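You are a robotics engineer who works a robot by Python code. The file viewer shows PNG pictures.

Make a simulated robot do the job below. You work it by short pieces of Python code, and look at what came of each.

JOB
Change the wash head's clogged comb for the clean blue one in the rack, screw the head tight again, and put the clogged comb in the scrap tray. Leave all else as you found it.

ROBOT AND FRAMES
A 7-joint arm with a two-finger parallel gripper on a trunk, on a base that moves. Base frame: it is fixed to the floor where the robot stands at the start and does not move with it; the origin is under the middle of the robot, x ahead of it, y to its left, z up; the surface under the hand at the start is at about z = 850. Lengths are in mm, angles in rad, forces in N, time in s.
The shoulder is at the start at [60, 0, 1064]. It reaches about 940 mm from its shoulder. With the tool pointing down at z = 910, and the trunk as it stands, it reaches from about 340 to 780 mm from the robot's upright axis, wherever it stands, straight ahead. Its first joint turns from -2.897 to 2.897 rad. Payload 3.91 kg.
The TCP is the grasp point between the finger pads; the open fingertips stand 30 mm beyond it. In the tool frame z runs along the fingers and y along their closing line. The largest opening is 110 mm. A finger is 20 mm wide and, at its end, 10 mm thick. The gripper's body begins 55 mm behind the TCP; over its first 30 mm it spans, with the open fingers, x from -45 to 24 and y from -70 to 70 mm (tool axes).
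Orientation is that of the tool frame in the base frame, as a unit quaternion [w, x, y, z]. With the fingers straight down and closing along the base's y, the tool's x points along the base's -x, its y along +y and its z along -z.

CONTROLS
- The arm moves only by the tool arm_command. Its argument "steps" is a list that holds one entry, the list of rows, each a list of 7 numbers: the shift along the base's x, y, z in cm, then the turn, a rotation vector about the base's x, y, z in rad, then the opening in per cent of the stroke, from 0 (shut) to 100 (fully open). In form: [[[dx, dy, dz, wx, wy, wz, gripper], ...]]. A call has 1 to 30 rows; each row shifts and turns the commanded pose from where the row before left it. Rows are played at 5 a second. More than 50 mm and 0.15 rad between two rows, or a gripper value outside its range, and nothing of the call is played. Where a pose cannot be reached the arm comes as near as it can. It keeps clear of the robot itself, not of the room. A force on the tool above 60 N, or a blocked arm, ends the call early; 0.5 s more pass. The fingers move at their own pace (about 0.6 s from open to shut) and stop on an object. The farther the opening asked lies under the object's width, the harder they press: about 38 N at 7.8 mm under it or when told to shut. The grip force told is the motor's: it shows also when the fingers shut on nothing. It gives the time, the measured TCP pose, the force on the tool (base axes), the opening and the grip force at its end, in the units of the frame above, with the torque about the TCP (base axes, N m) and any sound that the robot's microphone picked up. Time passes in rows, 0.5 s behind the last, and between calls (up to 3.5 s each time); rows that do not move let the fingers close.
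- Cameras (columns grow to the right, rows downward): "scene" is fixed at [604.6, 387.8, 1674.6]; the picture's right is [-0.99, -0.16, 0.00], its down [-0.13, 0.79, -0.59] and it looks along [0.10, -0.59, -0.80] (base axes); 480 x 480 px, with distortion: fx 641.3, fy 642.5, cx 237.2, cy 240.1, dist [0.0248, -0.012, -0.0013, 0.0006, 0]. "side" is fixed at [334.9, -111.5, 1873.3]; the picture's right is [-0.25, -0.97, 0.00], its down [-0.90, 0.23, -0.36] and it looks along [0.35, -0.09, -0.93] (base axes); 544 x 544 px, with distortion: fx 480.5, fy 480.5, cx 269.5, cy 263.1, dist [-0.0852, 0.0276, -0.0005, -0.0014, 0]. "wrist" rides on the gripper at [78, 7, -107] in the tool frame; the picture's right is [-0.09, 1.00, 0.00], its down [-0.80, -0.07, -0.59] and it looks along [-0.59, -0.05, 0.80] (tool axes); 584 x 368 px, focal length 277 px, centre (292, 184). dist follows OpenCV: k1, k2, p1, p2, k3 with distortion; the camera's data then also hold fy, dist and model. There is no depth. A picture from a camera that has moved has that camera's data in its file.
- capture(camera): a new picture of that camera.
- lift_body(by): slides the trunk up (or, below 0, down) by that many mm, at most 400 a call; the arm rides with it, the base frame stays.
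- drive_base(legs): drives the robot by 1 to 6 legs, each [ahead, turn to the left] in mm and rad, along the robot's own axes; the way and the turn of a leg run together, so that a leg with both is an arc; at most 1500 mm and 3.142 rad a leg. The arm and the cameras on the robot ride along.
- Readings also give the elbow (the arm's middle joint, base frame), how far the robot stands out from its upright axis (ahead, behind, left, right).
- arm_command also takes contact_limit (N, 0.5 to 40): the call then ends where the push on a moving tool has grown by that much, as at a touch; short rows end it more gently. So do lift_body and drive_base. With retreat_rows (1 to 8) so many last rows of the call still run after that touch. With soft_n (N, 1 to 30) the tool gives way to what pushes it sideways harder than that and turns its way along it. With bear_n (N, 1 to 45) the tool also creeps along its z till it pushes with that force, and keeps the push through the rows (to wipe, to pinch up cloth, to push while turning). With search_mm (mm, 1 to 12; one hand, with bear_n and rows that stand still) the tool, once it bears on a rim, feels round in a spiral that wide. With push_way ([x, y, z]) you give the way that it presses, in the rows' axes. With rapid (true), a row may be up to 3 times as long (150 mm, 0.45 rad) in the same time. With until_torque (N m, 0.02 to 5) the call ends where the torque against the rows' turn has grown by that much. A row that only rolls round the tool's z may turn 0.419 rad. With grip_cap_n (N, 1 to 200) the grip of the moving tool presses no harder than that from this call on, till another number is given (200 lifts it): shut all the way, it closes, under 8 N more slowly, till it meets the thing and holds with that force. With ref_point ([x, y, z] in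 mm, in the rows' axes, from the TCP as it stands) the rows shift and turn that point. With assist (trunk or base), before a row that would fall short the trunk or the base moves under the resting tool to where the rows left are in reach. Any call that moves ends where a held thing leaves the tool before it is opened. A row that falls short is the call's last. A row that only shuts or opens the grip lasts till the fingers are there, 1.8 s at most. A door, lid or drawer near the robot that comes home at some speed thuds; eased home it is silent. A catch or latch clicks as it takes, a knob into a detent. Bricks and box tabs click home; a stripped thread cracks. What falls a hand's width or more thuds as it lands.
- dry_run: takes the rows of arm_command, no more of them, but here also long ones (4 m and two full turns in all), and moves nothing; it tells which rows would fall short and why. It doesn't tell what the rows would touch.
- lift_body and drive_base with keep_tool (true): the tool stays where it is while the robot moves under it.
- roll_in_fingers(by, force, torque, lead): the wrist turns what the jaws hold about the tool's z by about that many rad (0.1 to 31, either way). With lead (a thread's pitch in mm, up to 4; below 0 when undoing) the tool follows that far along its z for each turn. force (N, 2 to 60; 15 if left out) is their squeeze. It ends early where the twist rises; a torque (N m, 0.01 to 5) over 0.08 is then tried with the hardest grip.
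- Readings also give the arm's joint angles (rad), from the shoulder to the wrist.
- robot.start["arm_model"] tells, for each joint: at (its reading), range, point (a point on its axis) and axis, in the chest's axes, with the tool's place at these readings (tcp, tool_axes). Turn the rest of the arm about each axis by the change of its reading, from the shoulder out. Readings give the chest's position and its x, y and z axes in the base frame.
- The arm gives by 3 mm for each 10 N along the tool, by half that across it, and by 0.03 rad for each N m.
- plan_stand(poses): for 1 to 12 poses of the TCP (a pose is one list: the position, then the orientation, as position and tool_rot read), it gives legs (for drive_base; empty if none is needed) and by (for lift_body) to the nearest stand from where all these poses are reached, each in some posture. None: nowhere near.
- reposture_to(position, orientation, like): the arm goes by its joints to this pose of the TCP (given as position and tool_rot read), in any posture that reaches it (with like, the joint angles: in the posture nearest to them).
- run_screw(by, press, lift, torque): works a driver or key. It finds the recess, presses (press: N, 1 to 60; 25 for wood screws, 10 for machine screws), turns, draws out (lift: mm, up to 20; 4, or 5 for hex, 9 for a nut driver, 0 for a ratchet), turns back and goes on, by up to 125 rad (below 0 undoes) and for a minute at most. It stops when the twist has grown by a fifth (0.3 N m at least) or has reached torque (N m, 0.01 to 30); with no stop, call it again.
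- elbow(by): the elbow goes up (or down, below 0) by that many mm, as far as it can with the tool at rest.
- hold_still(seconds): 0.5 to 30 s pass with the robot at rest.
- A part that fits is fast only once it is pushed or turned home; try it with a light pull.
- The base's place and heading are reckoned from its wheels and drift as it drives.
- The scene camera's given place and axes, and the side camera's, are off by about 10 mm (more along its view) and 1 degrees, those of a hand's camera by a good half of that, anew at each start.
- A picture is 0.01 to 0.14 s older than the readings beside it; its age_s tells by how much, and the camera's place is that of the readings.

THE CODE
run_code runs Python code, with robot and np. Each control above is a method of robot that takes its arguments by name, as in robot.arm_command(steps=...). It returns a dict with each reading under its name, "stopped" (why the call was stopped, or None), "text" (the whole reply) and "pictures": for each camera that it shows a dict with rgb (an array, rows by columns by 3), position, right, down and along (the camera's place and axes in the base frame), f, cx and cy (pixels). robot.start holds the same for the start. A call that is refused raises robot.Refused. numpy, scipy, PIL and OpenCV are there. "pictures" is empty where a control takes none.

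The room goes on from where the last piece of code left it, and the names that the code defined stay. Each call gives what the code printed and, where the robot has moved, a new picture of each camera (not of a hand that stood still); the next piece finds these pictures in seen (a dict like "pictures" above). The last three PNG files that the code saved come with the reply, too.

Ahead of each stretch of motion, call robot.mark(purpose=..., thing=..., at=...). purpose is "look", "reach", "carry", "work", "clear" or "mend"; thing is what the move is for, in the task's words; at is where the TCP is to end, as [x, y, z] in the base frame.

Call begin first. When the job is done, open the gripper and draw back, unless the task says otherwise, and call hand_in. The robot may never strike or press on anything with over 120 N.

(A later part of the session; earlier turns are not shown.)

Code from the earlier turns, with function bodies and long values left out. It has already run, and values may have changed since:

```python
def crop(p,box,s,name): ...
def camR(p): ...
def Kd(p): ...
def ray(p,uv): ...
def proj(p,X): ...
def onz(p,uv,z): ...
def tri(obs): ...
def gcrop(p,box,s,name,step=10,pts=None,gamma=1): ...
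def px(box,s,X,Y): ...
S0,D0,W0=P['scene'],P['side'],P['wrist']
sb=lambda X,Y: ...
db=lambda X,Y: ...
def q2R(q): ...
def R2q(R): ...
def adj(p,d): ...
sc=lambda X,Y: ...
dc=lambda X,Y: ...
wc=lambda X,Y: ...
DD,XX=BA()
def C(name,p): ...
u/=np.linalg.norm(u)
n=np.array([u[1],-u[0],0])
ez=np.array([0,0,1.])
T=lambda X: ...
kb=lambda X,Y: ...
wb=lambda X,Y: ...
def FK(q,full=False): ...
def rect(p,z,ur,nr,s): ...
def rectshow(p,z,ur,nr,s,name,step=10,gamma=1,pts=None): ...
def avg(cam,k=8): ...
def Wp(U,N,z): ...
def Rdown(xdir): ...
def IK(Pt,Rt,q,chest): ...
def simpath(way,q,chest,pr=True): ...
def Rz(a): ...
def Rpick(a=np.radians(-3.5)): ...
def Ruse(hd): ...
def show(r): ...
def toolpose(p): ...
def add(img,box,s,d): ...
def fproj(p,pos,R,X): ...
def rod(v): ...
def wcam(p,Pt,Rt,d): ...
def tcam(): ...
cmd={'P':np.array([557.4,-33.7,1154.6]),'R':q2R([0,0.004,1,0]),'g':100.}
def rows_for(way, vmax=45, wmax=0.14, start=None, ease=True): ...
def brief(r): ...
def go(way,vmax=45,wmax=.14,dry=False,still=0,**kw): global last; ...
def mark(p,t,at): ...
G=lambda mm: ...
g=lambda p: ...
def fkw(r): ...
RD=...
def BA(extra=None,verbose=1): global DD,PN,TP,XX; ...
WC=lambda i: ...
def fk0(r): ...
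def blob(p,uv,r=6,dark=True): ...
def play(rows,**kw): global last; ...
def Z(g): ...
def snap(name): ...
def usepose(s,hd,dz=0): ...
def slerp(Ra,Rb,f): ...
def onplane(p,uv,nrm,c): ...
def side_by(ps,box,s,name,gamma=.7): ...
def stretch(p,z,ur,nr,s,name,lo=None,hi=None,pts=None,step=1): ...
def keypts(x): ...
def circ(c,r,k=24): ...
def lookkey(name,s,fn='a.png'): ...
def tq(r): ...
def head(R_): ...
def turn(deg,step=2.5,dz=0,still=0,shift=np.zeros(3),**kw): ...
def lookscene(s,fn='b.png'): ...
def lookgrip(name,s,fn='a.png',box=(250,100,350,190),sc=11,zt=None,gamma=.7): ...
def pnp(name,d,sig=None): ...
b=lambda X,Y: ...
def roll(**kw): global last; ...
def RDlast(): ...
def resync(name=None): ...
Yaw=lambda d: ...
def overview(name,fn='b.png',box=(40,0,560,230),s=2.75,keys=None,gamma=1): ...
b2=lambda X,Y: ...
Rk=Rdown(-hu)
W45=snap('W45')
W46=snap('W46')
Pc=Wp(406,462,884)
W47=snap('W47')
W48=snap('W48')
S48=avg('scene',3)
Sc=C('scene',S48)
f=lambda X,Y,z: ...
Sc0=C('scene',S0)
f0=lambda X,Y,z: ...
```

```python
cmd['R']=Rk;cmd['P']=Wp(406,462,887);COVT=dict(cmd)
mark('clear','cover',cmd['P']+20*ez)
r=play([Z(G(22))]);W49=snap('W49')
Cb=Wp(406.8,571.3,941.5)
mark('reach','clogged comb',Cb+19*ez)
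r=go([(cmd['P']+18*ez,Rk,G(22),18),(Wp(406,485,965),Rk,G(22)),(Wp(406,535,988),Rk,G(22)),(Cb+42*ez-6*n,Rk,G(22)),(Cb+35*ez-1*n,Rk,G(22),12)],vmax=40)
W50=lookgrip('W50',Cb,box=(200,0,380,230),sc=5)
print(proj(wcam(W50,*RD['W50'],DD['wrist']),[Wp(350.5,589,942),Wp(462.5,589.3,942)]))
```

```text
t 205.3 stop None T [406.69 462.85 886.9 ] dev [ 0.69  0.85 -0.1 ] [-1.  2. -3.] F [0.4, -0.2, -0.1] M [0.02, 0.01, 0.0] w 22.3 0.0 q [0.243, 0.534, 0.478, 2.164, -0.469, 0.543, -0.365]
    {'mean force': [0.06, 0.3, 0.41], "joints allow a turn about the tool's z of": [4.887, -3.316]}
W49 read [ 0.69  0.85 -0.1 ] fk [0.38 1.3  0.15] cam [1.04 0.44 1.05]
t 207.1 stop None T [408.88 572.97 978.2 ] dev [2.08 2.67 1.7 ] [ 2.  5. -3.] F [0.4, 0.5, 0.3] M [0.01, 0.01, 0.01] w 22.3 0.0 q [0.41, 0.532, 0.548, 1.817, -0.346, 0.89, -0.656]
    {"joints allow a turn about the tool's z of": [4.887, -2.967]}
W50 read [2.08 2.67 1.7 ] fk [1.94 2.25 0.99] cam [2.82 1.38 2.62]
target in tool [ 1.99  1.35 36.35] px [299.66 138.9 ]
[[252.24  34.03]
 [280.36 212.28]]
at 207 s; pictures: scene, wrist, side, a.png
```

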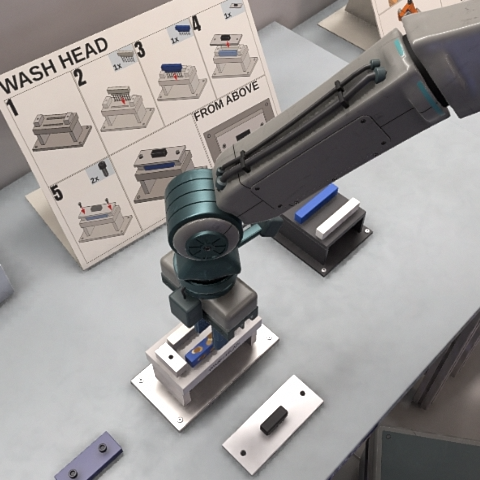

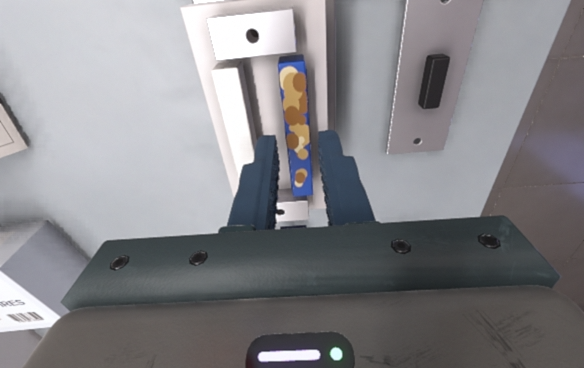

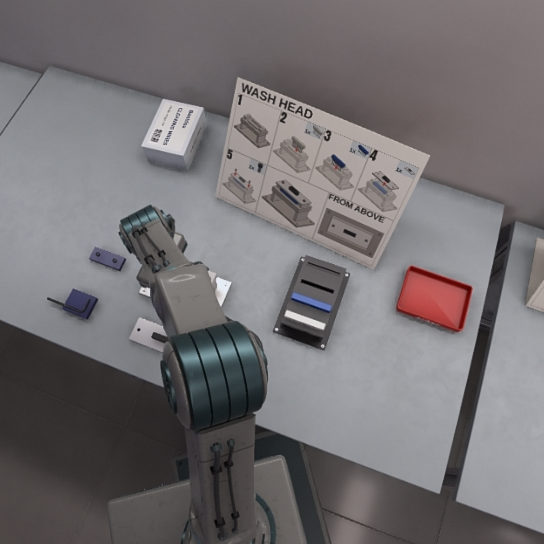

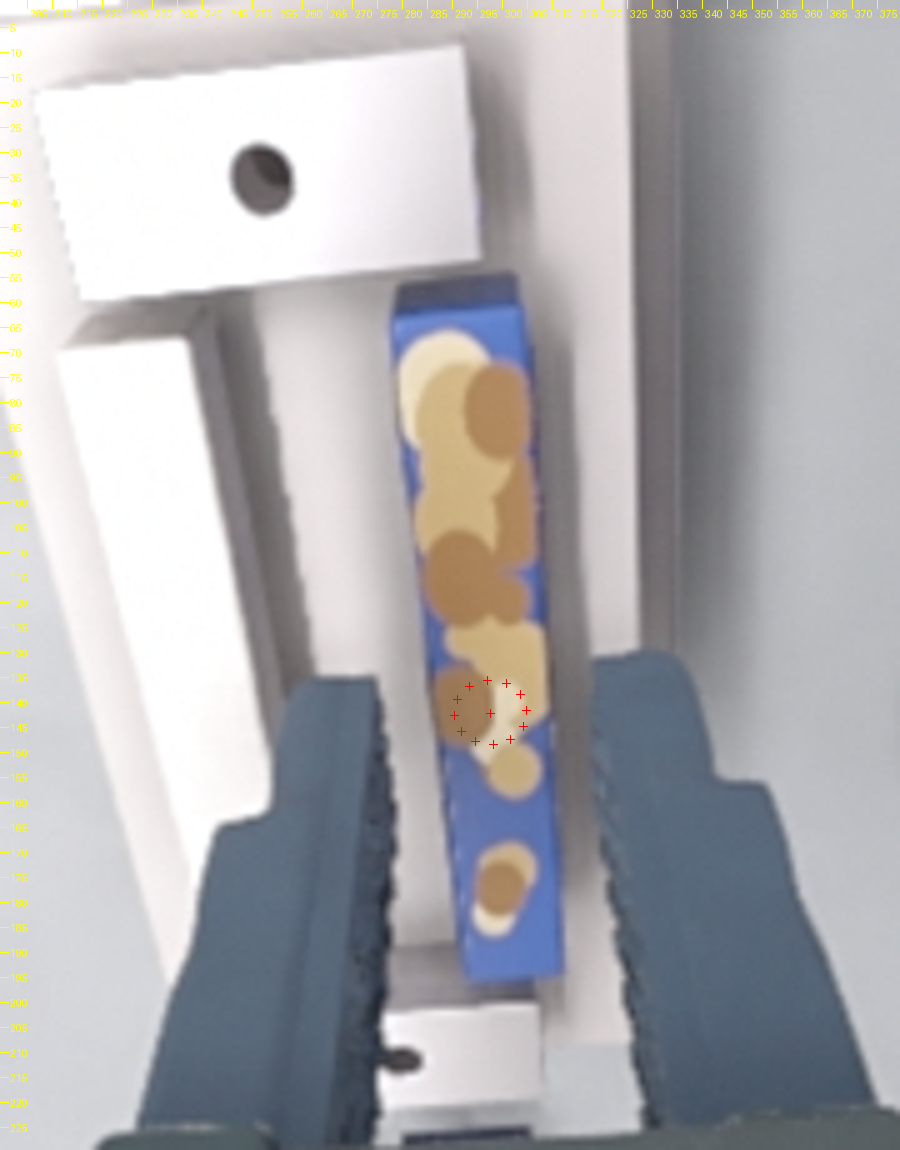

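```python
XX['tR']=Wp(350.3,589.0,942.0);XX['tL']=Wp(462.5,589.3,942.0)
b3=lambda X,Y:px((200,0),5,X,Y)
Pt,Rt=pnp('W50',{'tR':b3(263,179),'tL':b3(401,1060)})
w=WC0=wcam(W50,Pt,Rt,DD['wrist'])
for k,xy in dict(pRo_b=(35,92),pRo_f=(465,45),pRi_f=(482,259),pRi_b=(81,301),pLi_f=(540,1003),wRf=(188,337),wRb=(58,352)).items():XX[k]=onz(w,b3(*xy),942 if k[0]=='p' else 941.5);print(k,T(XX[k]))
cs=np.array([onz(w,b3(*xy),941.5) for xy in[(388,319),(524,303),(565,974),(465,981)]]);print([T(c) for c in cs]);print((cs-Pt)@Rt);Cb=cs.mean(0);e=Rt.T@(Cb-Pt);print(T(Cb),e)
```

```text
pnp [-0.89 -0.46  1.56] [ 0.23 -0.26  0.75] res [-0.1 -0.1  0.2  0.2]
pRo_b [341.44 608.34 942.  ]
pRo_f [341.51 569.05 942.  ]
pRi_f [359.18 569.04 942.  ]
pRi_b [359.24 608.74 942.  ]
pLi_f [453.65 569.09 942.  ]
wRf [363.66 599.06 941.5 ]
wRb [363.84 612.43 941.5 ]
[array([363.87, 578.84, 941.5 ]), array([363.66, 565.23, 941.5 ]), array([449.27, 565.4 , 941.5 ]), array([449.18, 579.05, 941.5 ])]
[[ 43.99  -6.88  37.91]
 [ 44.27   6.73  37.95]
 [-41.34   7.01  37.9 ]
 [-41.32  -6.63  37.87]]
[406.5  572.13 941.5 ] [ 1.4   0.06 37.91]
at 207 s; pictures: none, as the robot has not moved
```

```python
r=go([(cmd['P']+Rk@np.array([1,0,18]),Rk,G(20),7)])
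W51=snap('W51')
r=play([Z(0)],grip_cap_n=24)
W52=snap('W52');COMB=dict(cmd)
Sl3=Wp(128.6,677.8,906.5)
mark('carry','clogged comb out of the head',Sl3+33*ez)
r=go([(cmd['P']+8*ez,Rk,0,4),(cmd['P']+58*ez,Rk,0,10)])
W53=snap('W53')
side_by([W51,W52,W53],(190,0,350,230),3,'a.png',gamma=1)
S53=avg('scene',3);gcrop(S53,(130,270,280,400),8,'b.png')
```

```text
t 208.3 stop None T [406.34 571.83 959.4 ] dev [0.54 1.53 0.9 ] [-2. -1. -1.] F [-0.2, -0.7, -0.6] M [0.01, 0.0, 0.03] w 19.2 0.1 q [0.4, 0.555, 0.531, 1.84, -0.365, 0.845, -0.642]
    {"joints allow a turn about the tool's z of": [4.887, -2.967]}
W51 read [0.54 1.53 0.9 ] fk [0.84 1.21 0.52] cam [1.23 1.19 1.88]
t 209.2 stop None T [406.71 572.18 959.  ] dev [0.91 1.88 0.5 ] [-2. -1. -1.] F [0.0, -0.7, 0.2] M [0.04, 0.06, -0.03] w 12.9 22.6 q [0.398, 0.557, 0.531, 1.84, -0.365, 0.845, -0.641]
    {'mean force': [0.17, -0.1, 0.22], "joints allow a turn about the tool's z of": [4.887, -2.967]}
W52 read [0.91 1.88 0.5 ] fk [ 1.59  0.43 -0.38] cam [1.54 1.49 1.48]
t 211.1 stop None T [ 406.04  571.06 1017.  ] dev [0.24 0.77 0.5 ] [-2. -1. -1.] F [-0.2, 0.0, -0.6] M [0.03, -0.01, 0.0] w 12.9 22.1 q [0.429, 0.468, 0.569, 1.789, -0.298, 0.97, -0.695]
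    {"joints allow a turn about the tool's z of": [4.887, -2.967]}
W53 read [0.24 0.77 0.5 ] fk [ 1.67 -0.28 -0.13] cam [ 0.38 -0.65  0.87]
at 211 s; pictures: scene, wrist, side, a.png, b.png
```

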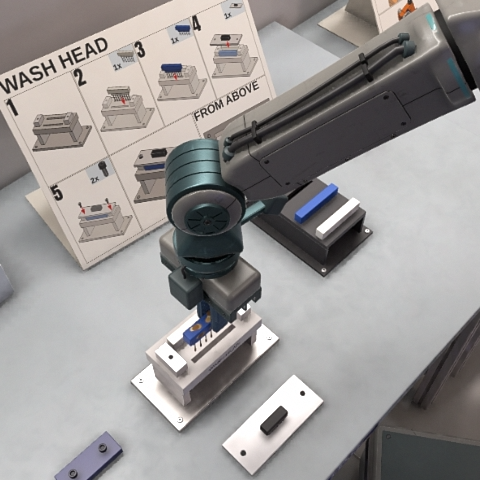

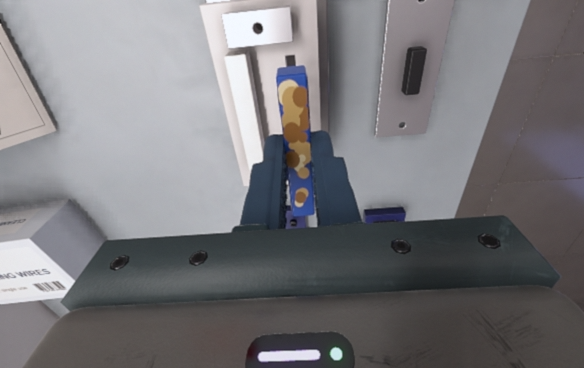

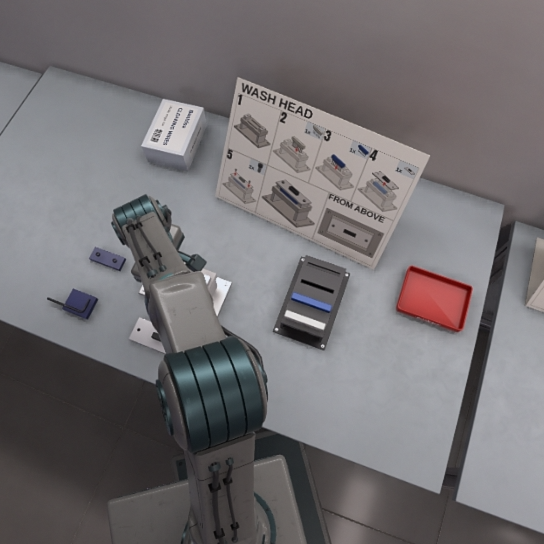

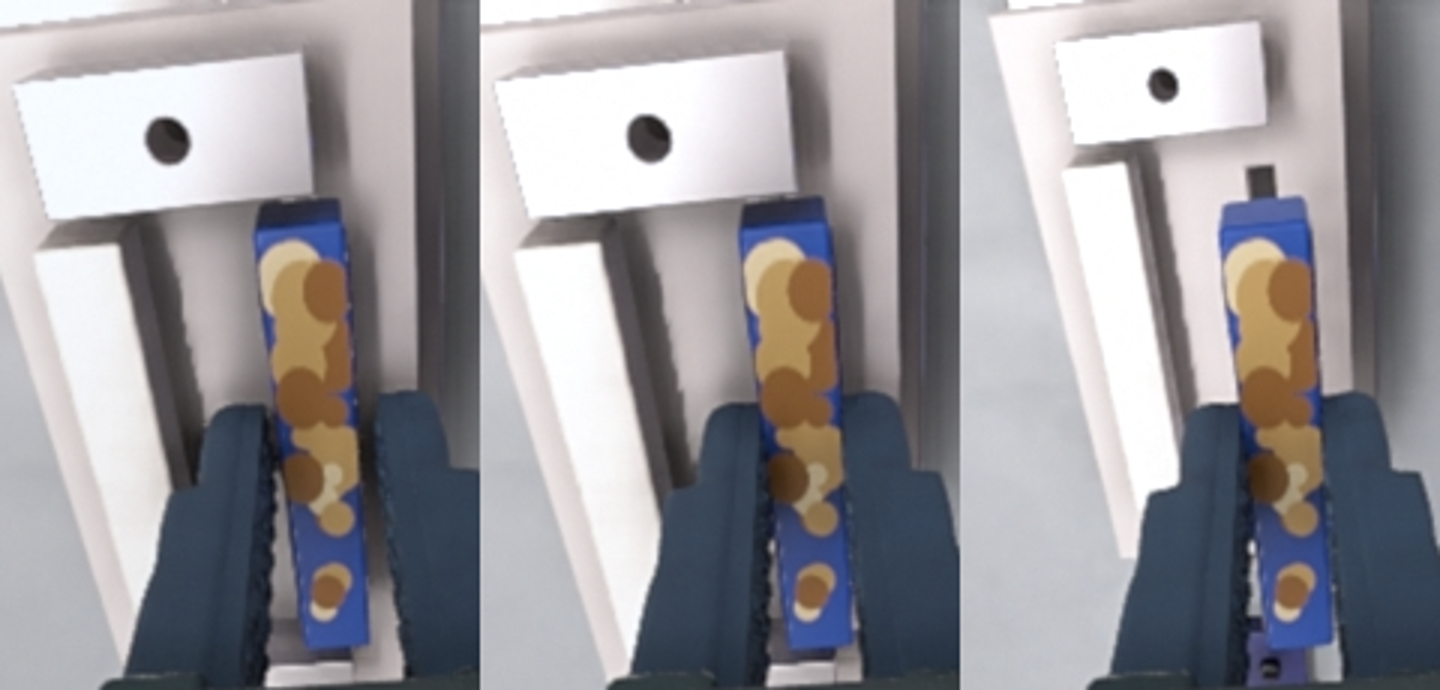

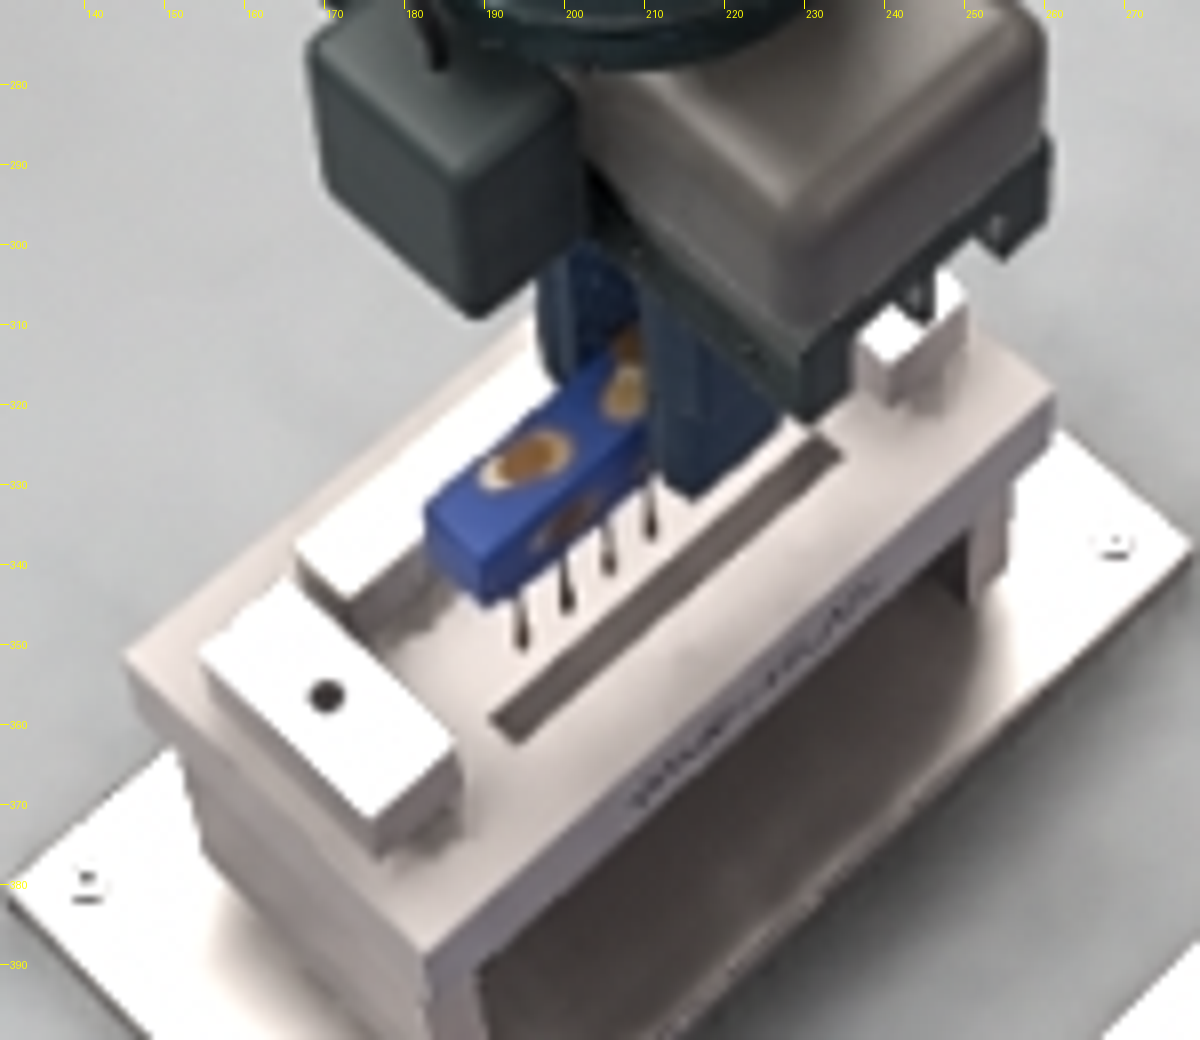

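```python
Sc=C('scene',S53);f=lambda X,Y,z:T(onz(Sc,px((130,270),8,X,Y),z))
print([f(522,652,z) for z in(948,952,956)]);print('slot',[f(*xy,928) for xy in[(486,718),(518,746),(815,431),(846,456)]])
Rr=Rdown(-(XX['rFL']-XX['rFR'])*[1,1,0]);print(np.degrees(np.arctan2(Rr[1,0],Rr[0,0])),np.degrees(np.arctan2(Rk[1,0],Rk[0,0])))
mark('carry','clogged comb to the free slot of the rack',Sl3+32*ez)
r=go([(Wp(370,585,1022),Rk,0),(Wp(180,660,1010),Rr,0),(Sl3+85*ez+6*u-2*n,Rr,0,25),(Sl3+73*ez-.5*u-1*n,Rr,0,12)],vmax=35)
W54=lookgrip('W54',Sl3,box=(200,0,420,230),sc=5)
w=wcam(W54,*RD['W54'],DD['wrist']);rectshow(w,906.5,(70,130),(650,740),10,'b.png',5,gamma=.7)
```

```text
[array([438.47, 570.59, 948.  ]), array([439.73, 568.93, 952.  ]), array([440.99, 567.27, 956.  ])]
slot [array([443.91, 574.55, 928.  ]), array([443.66, 567.5 , 928.  ]), array([371.71, 574.13, 928.  ]), array([371.44, 567.31, 928.  ])]
-125.71756592956702 -125.69832704451971
t 213.8 stop None T [129.97 677.95 979.8 ] dev [1.87 1.15 0.3 ] [ 1. -2. -0.] F [1.0, 0.0, 0.5] M [-0.04, 0.0, 0.0] w 12.9 22.8 q [0.944, 0.541, 0.466, 1.768, -0.298, 0.904, -1.304]
    {"joints allow a turn about the tool's z of": [5.411, -2.269]}
W54 read [1.87 1.15 0.3 ] fk [ 2.46  1.05 -0.25] cam [2.3  0.87 1.97]
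target in tool [ 1.77  0.1  73.02] px [296.66 114.57]
at 214 s; pictures: scene, wrist, side, a.png, b.png
```

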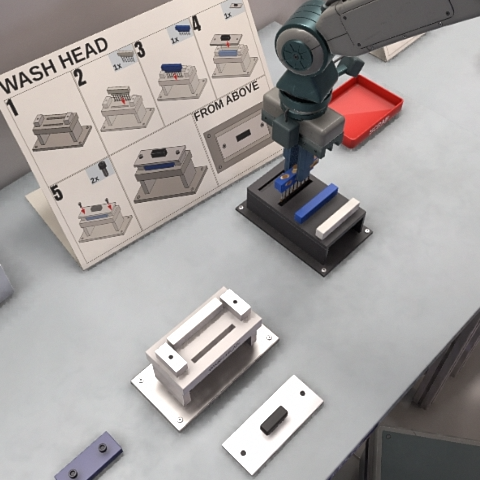

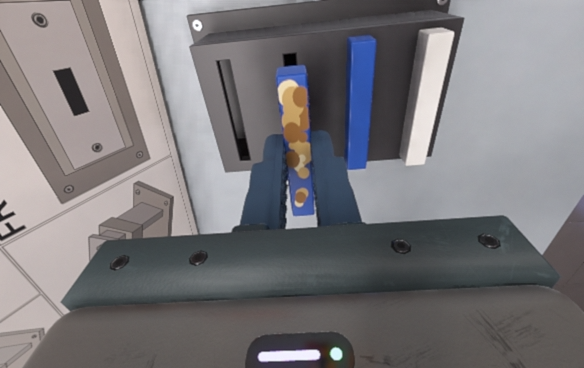

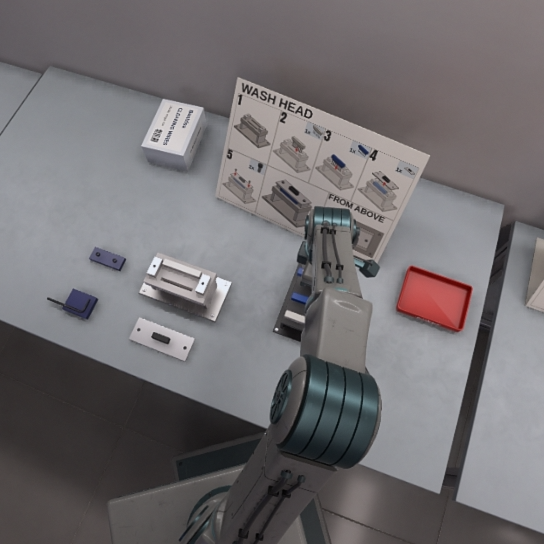

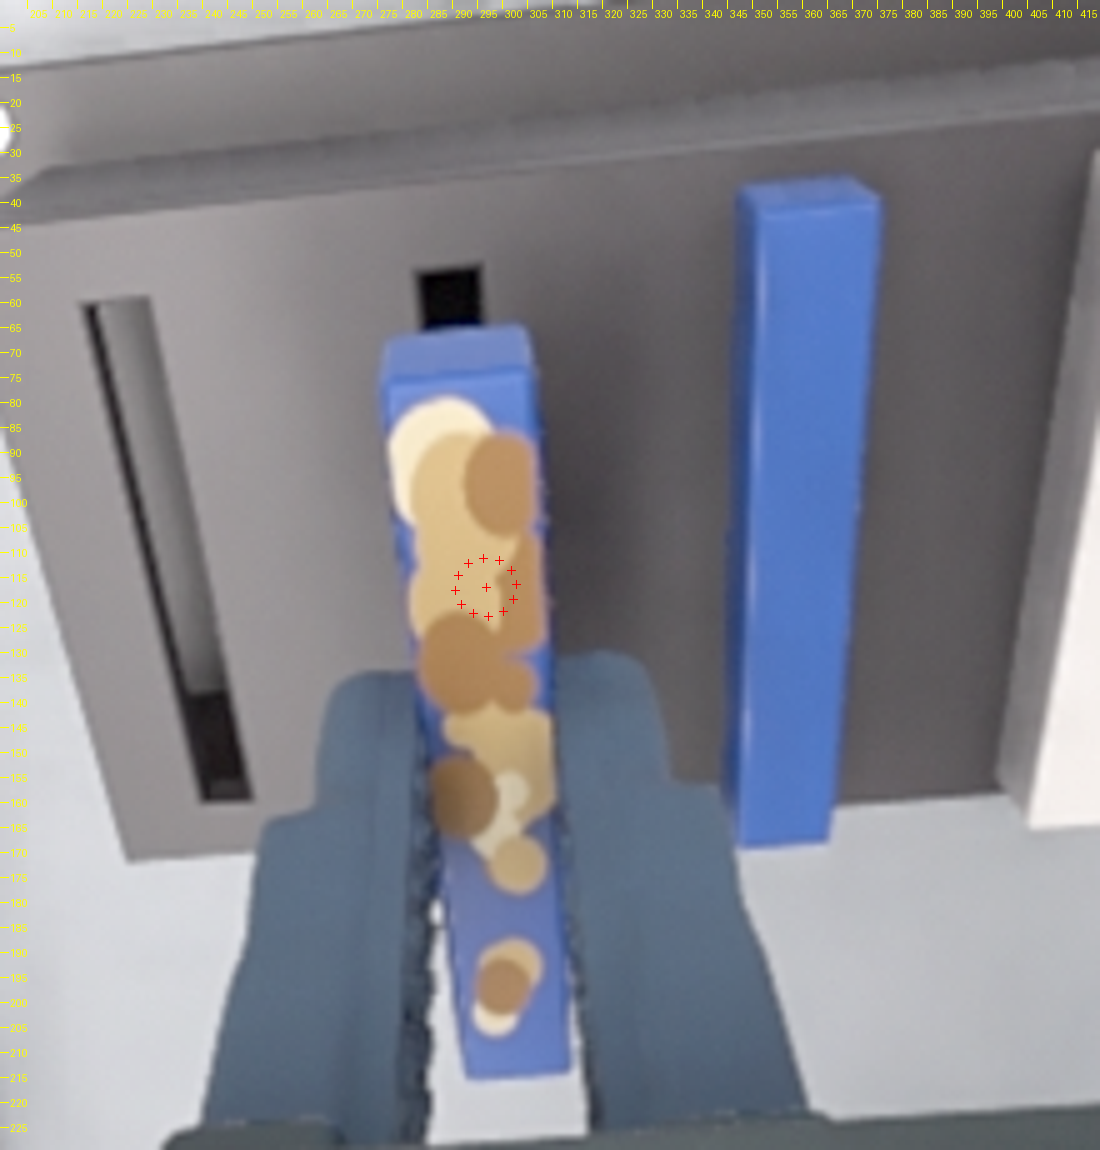

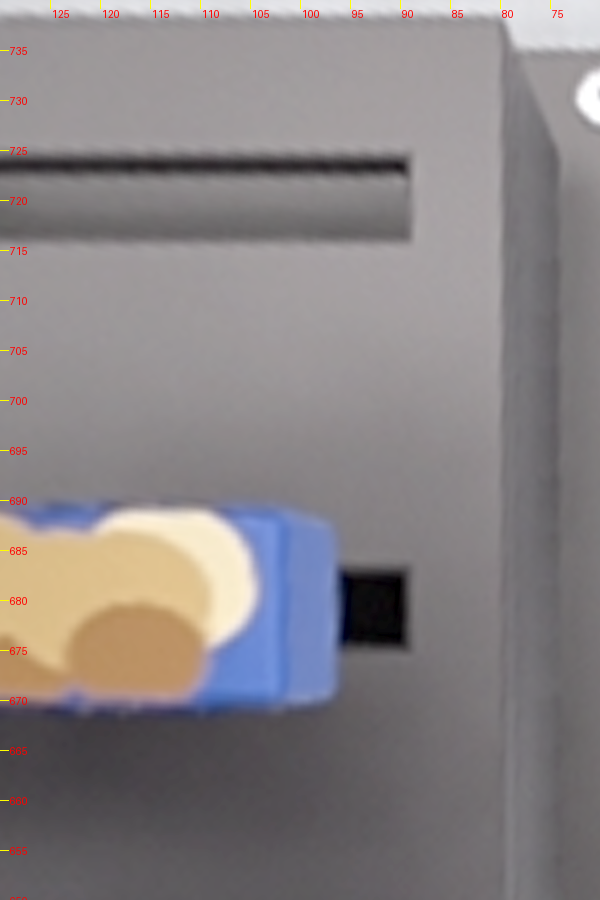

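```python
Pt,Rt=pnp('W54',{'blBR':b3(752,217),'blFR':b3(883,205),'blFL':b3(829,844),'blBL':b3(737,849),'whBL':b3(1029,829)})
w=wcam(W54,Pt,Rt,DD['wrist']);tl=lambda X:Rt.T@(X-Pt)
s4=[onz(w,b3(*xy),906) for xy in[(79,301),(151,294),(254,802),(198,804)]];s3=[onz(w,b3(*xy),906) for xy in[(414,269),(484,262)]]
print([T(x) for x in s4+s3]);print([tl(x) for x in s4+s3])
print('comb',[onz(tcam(),b3(*xy),18.3) for xy in[(379,380),(537,368),(572,1074),(466,1080)]])
S54=avg('scene',3);gcrop(S54,(250,150,340,230),12,'a.png',5)
```

```text
pnp [ 0.25 -0.62  1.33] [ 0.51 -0.39 -2.34] res [ 0.9 -0.3 -0.6 -0.1 -0.2  0.5  0.5  0.1 -0.7  0.1]
[array([ 89.25, 724.37, 906.  ]), array([ 89.3, 715.3, 906. ]), array([163.12, 716.22, 906.  ]), array([162.65, 724.96, 906.  ]), array([ 89.56, 682.62, 906.  ]), array([ 89.59, 674.02, 906.  ])]
[array([ 41.11, -47.35,  74.77]), array([ 41.12, -38.29,  74.77]), array([-32.71, -38.71,  74.93]), array([-32.29, -47.45,  74.93]), array([41.08, -5.6 , 74.76]), array([41.1 ,  2.99, 74.76])]
comb [array([43.45, -6.91, 18.3 ]), array([43.23,  7.1 , 18.3 ]), array([-41.54,   6.69,  18.3 ]), array([-41.38,  -6.56,  18.3 ])]
at 214 s; pictures: a.png
```

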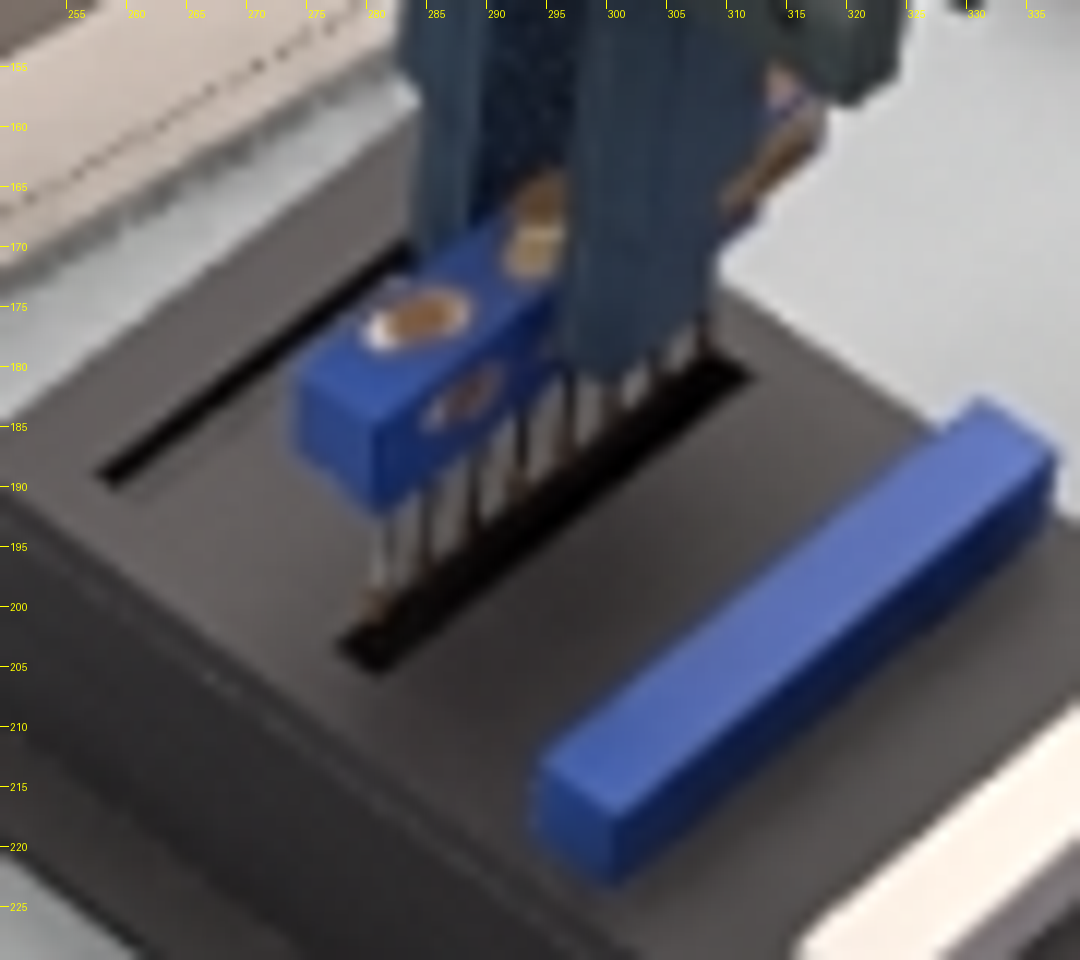

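```python
P1=cmd['P']+Rt@np.array([3.1,-1.3,0])
r=go([(P1-2*ez,Rr,0,4),(P1-38*ez,Rr,0,5),(P1-44.5*ez,Rr,0,2)],contact_limit=3)
W55=lookgrip('W55',Sl3,box=(200,0,420,230),sc=5)
```

```text
t 217.2 stop stopped in row 13: the force on the tool changed by as much as was asked; the commanded pose now lies on the row's line, as far along as the tool got T [125.99 678.58 937.8 ] dev [0. 0. 0.] [0. 0. 0.] F [-0.4, -0.3, 1.7] M [0.02, -0.04, -0.04] w 12.9 22.9 q [0.927, 0.606, 0.433, 1.798, -0.335, 0.812, -1.281]
    {"joints allow a turn about the tool's z of": [5.411, -2.269], 'stopped in row 13': "the force on the tool changed by as much as was asked; the commanded pose now lies on the row's line, as far along as the tool got"}
W55 read [0. 0. 0.] fk [ 0.32 -0.41 -1.02] cam [-0.27 -1.59  0.72]
target in tool [-2.44  0.6  30.79] px [299.15 150.37]
at 217 s; pictures: scene, wrist, side, a.png
```

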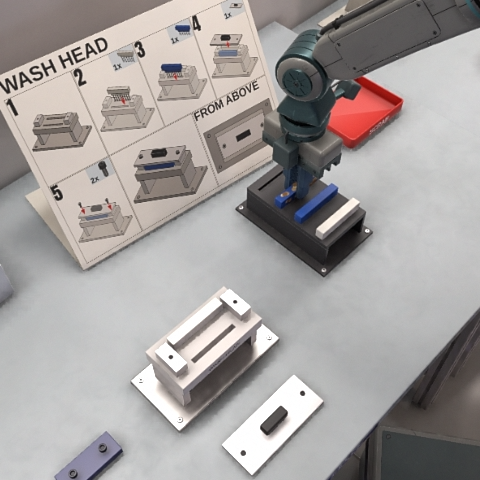

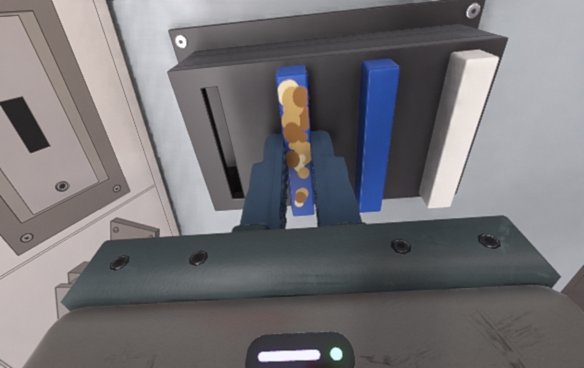

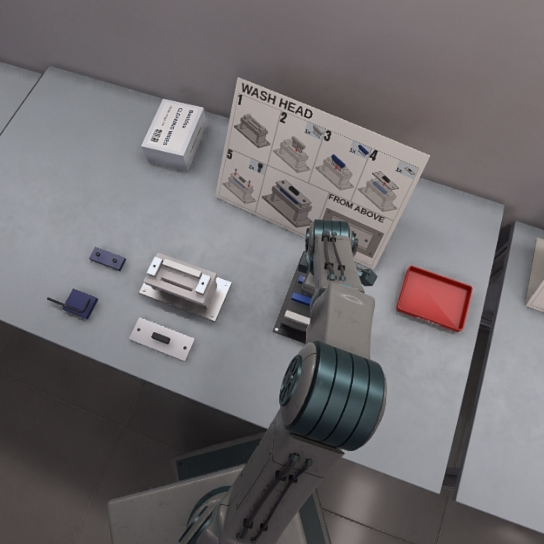

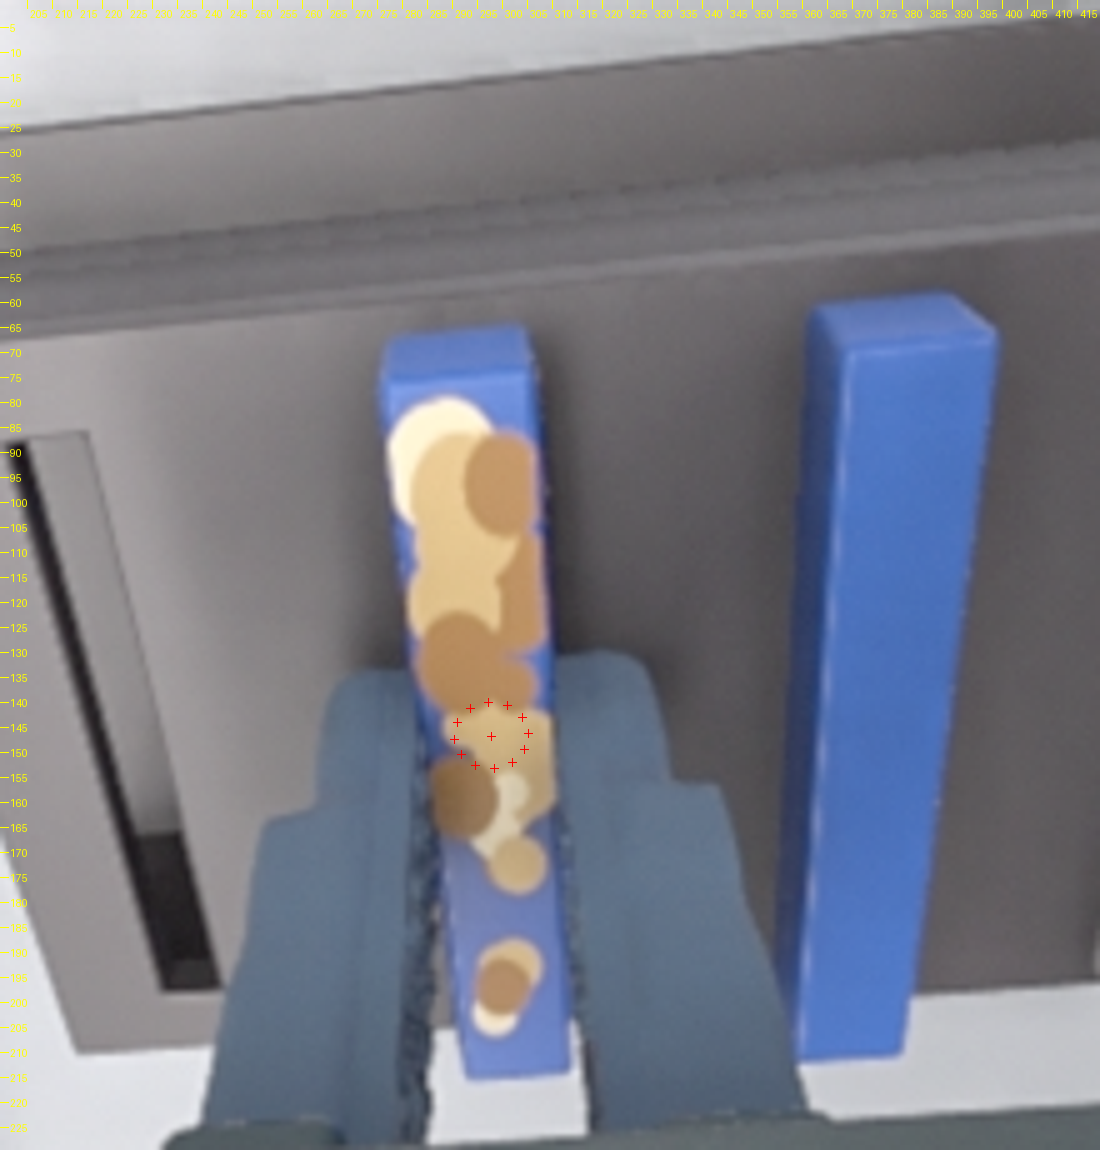

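```python
cs=np.array([onz(tcam(),b3(*xy),18.3) for xy in[(838,348),(1000,335),(903,1055),(798,1062)]]);print(cs,cs.mean(0))
cmd['R']=Rr;cmd['P']=np.r_[P1[:2],937.3];PARK=dict(cmd)
mark('clear','clogged comb',cmd['P']+18*ez)
r=play([Z(G(22))])
P2=cmd['P']+Rr@np.array([cs.mean(0)[0]-.9,cs.mean(0)[1],0])
mark('reach','clean blue comb',P2)
r=go([(cmd['P']+17*ez,Rr,G(22),12),((cmd['P']+P2)/2+22*ez,Rr,G(22)),(P2+17*ez,Rr,G(22)),(P2+.3*ez,Rr,G(21),8)],vmax=20)
W56=lookgrip('W56',Wp(127,636.8,919.7),box=(200,0,420,230),sc=5)
```

```text
[[ 42.58  33.42  18.3 ]
 [ 42.42  47.39  18.3 ]
 [-42.    47.48  18.3 ]
 [-42.02  34.64  18.3 ]] [ 0.25 40.73 18.3 ]
t 217.8 stop None T [125.91 678.63 937.7 ] dev [0.92 0.56 0.4 ] [-2. -1. -0.] F [0.9, -0.5, 0.5] M [0.0, 0.0, -0.01] w 21.8 0.1 q [0.927, 0.606, 0.433, 1.798, -0.335, 0.812, -1.281]
    {'mean force': [0.08, -0.04, 0.11], "joints allow a turn about the tool's z of": [5.411, -2.269]}
t 219.4 stop None T [125.92 637.34 937.2 ] dev [ 0.14 -0.   -0.4 ] [ 0.  0. -0.] F [0.3, 0.6, -0.1] M [0.03, 0.03, -0.02] w 21.8 0.1 q [0.951, 0.525, 0.438, 1.944, -0.319, 0.74, -1.279]
    {"joints allow a turn about the tool's z of": [5.411, -2.443]}
W56 read [ 0.14 -0.   -0.4 ] fk [-0.01  1.13 -0.85] cam [-0.16 -0.98  1.37]
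target in tool [-1.14  1.13 17.27] px [300.5 160.8]
at 219 s; pictures: scene, wrist, side, a.png
```

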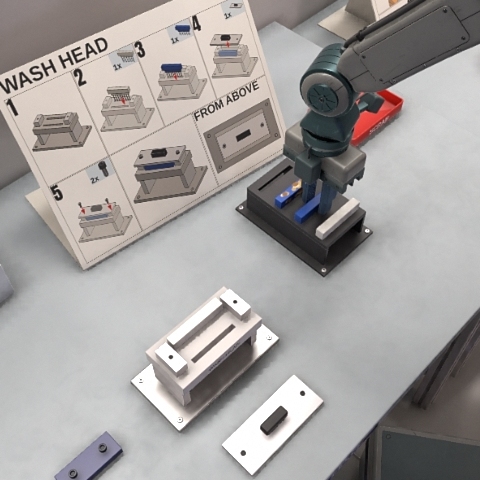

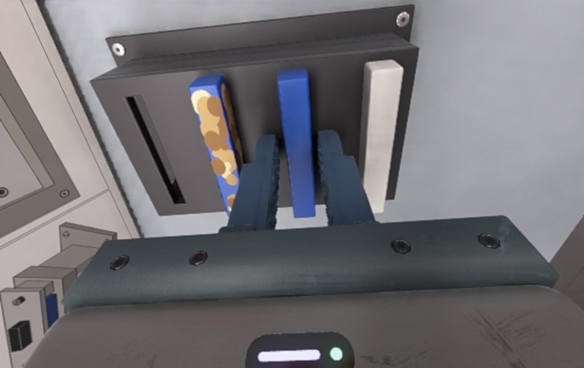

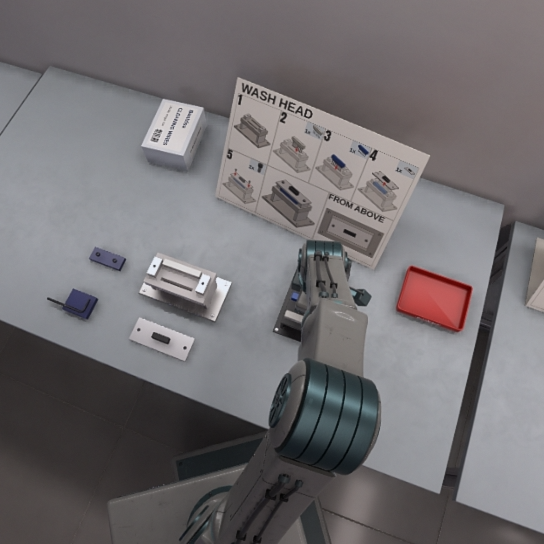

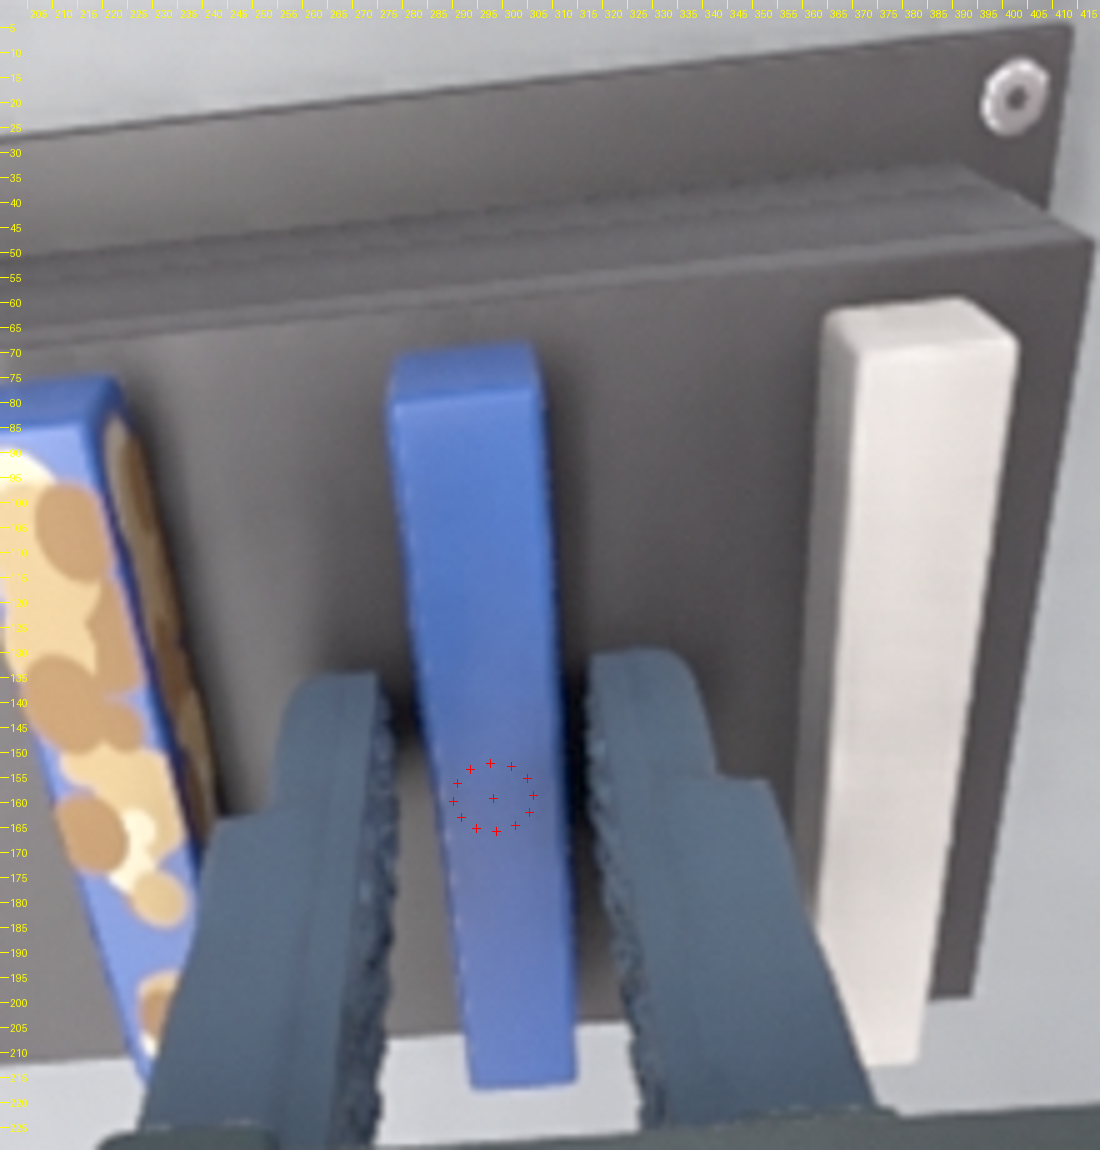

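```python
r=play([Z(0)])
Ph=COMB['P']-1.2*u
mark('carry','clean blue comb into the head',Ph)
r=go([(cmd['P']+8*ez,Rr,0,5),(cmd['P']+55*ez,Rr,0,12),(Wp(160,630,1015),Rr,0),(Wp(370,576,1028),Rk,0),(Ph+62*ez-3*u,Rk,0,22),(Ph+43*ez,Rk,0,10)],vmax=35)
W57=lookgrip('W57',Wp(406.5,571.5,928),box=(200,0,420,230),sc=5)
S57=avg('scene',3);gcrop(S57,(160,290,260,380),11,'b.png',5)
```

```text
t 220.2 stop None T [125.98 637.42 937.  ] dev [ 0.19  0.08 -0.6 ] [ 0.  0. -0.] F [0.3, -0.6, -0.3] M [-0.03, -0.02, 0.0] w 12.9 23.6 q [0.949, 0.525, 0.438, 1.944, -0.319, 0.74, -1.279]
    {'mean force': [0.03, -0.02, -0.02], "joints allow a turn about the tool's z of": [5.411, -2.443]}
t 224.3 stop None T [ 405.84  570.96 1000.2 ] dev [ 1.24  0.66 -1.3 ] [ 0.  0. -1.] F [0.9, -1.2, -0.7] M [-0.01, -0.02, -0.01] w 12.9 23.2 q [0.428, 0.492, 0.564, 1.806, -0.318, 0.934, -0.679]
    {"joints allow a turn about the tool's z of": [4.887, -2.967]}
W57 read [ 1.24  0.66 -1.3 ] fk [ 1.54  0.94 -1.3 ] cam [ 1.72 -0.47  0.24]
target in tool [-0.49 -0.42 72.2 ] px [296.18 118.2 ]
at 224 s; pictures: scene, wrist, side, a.png, b.png
```

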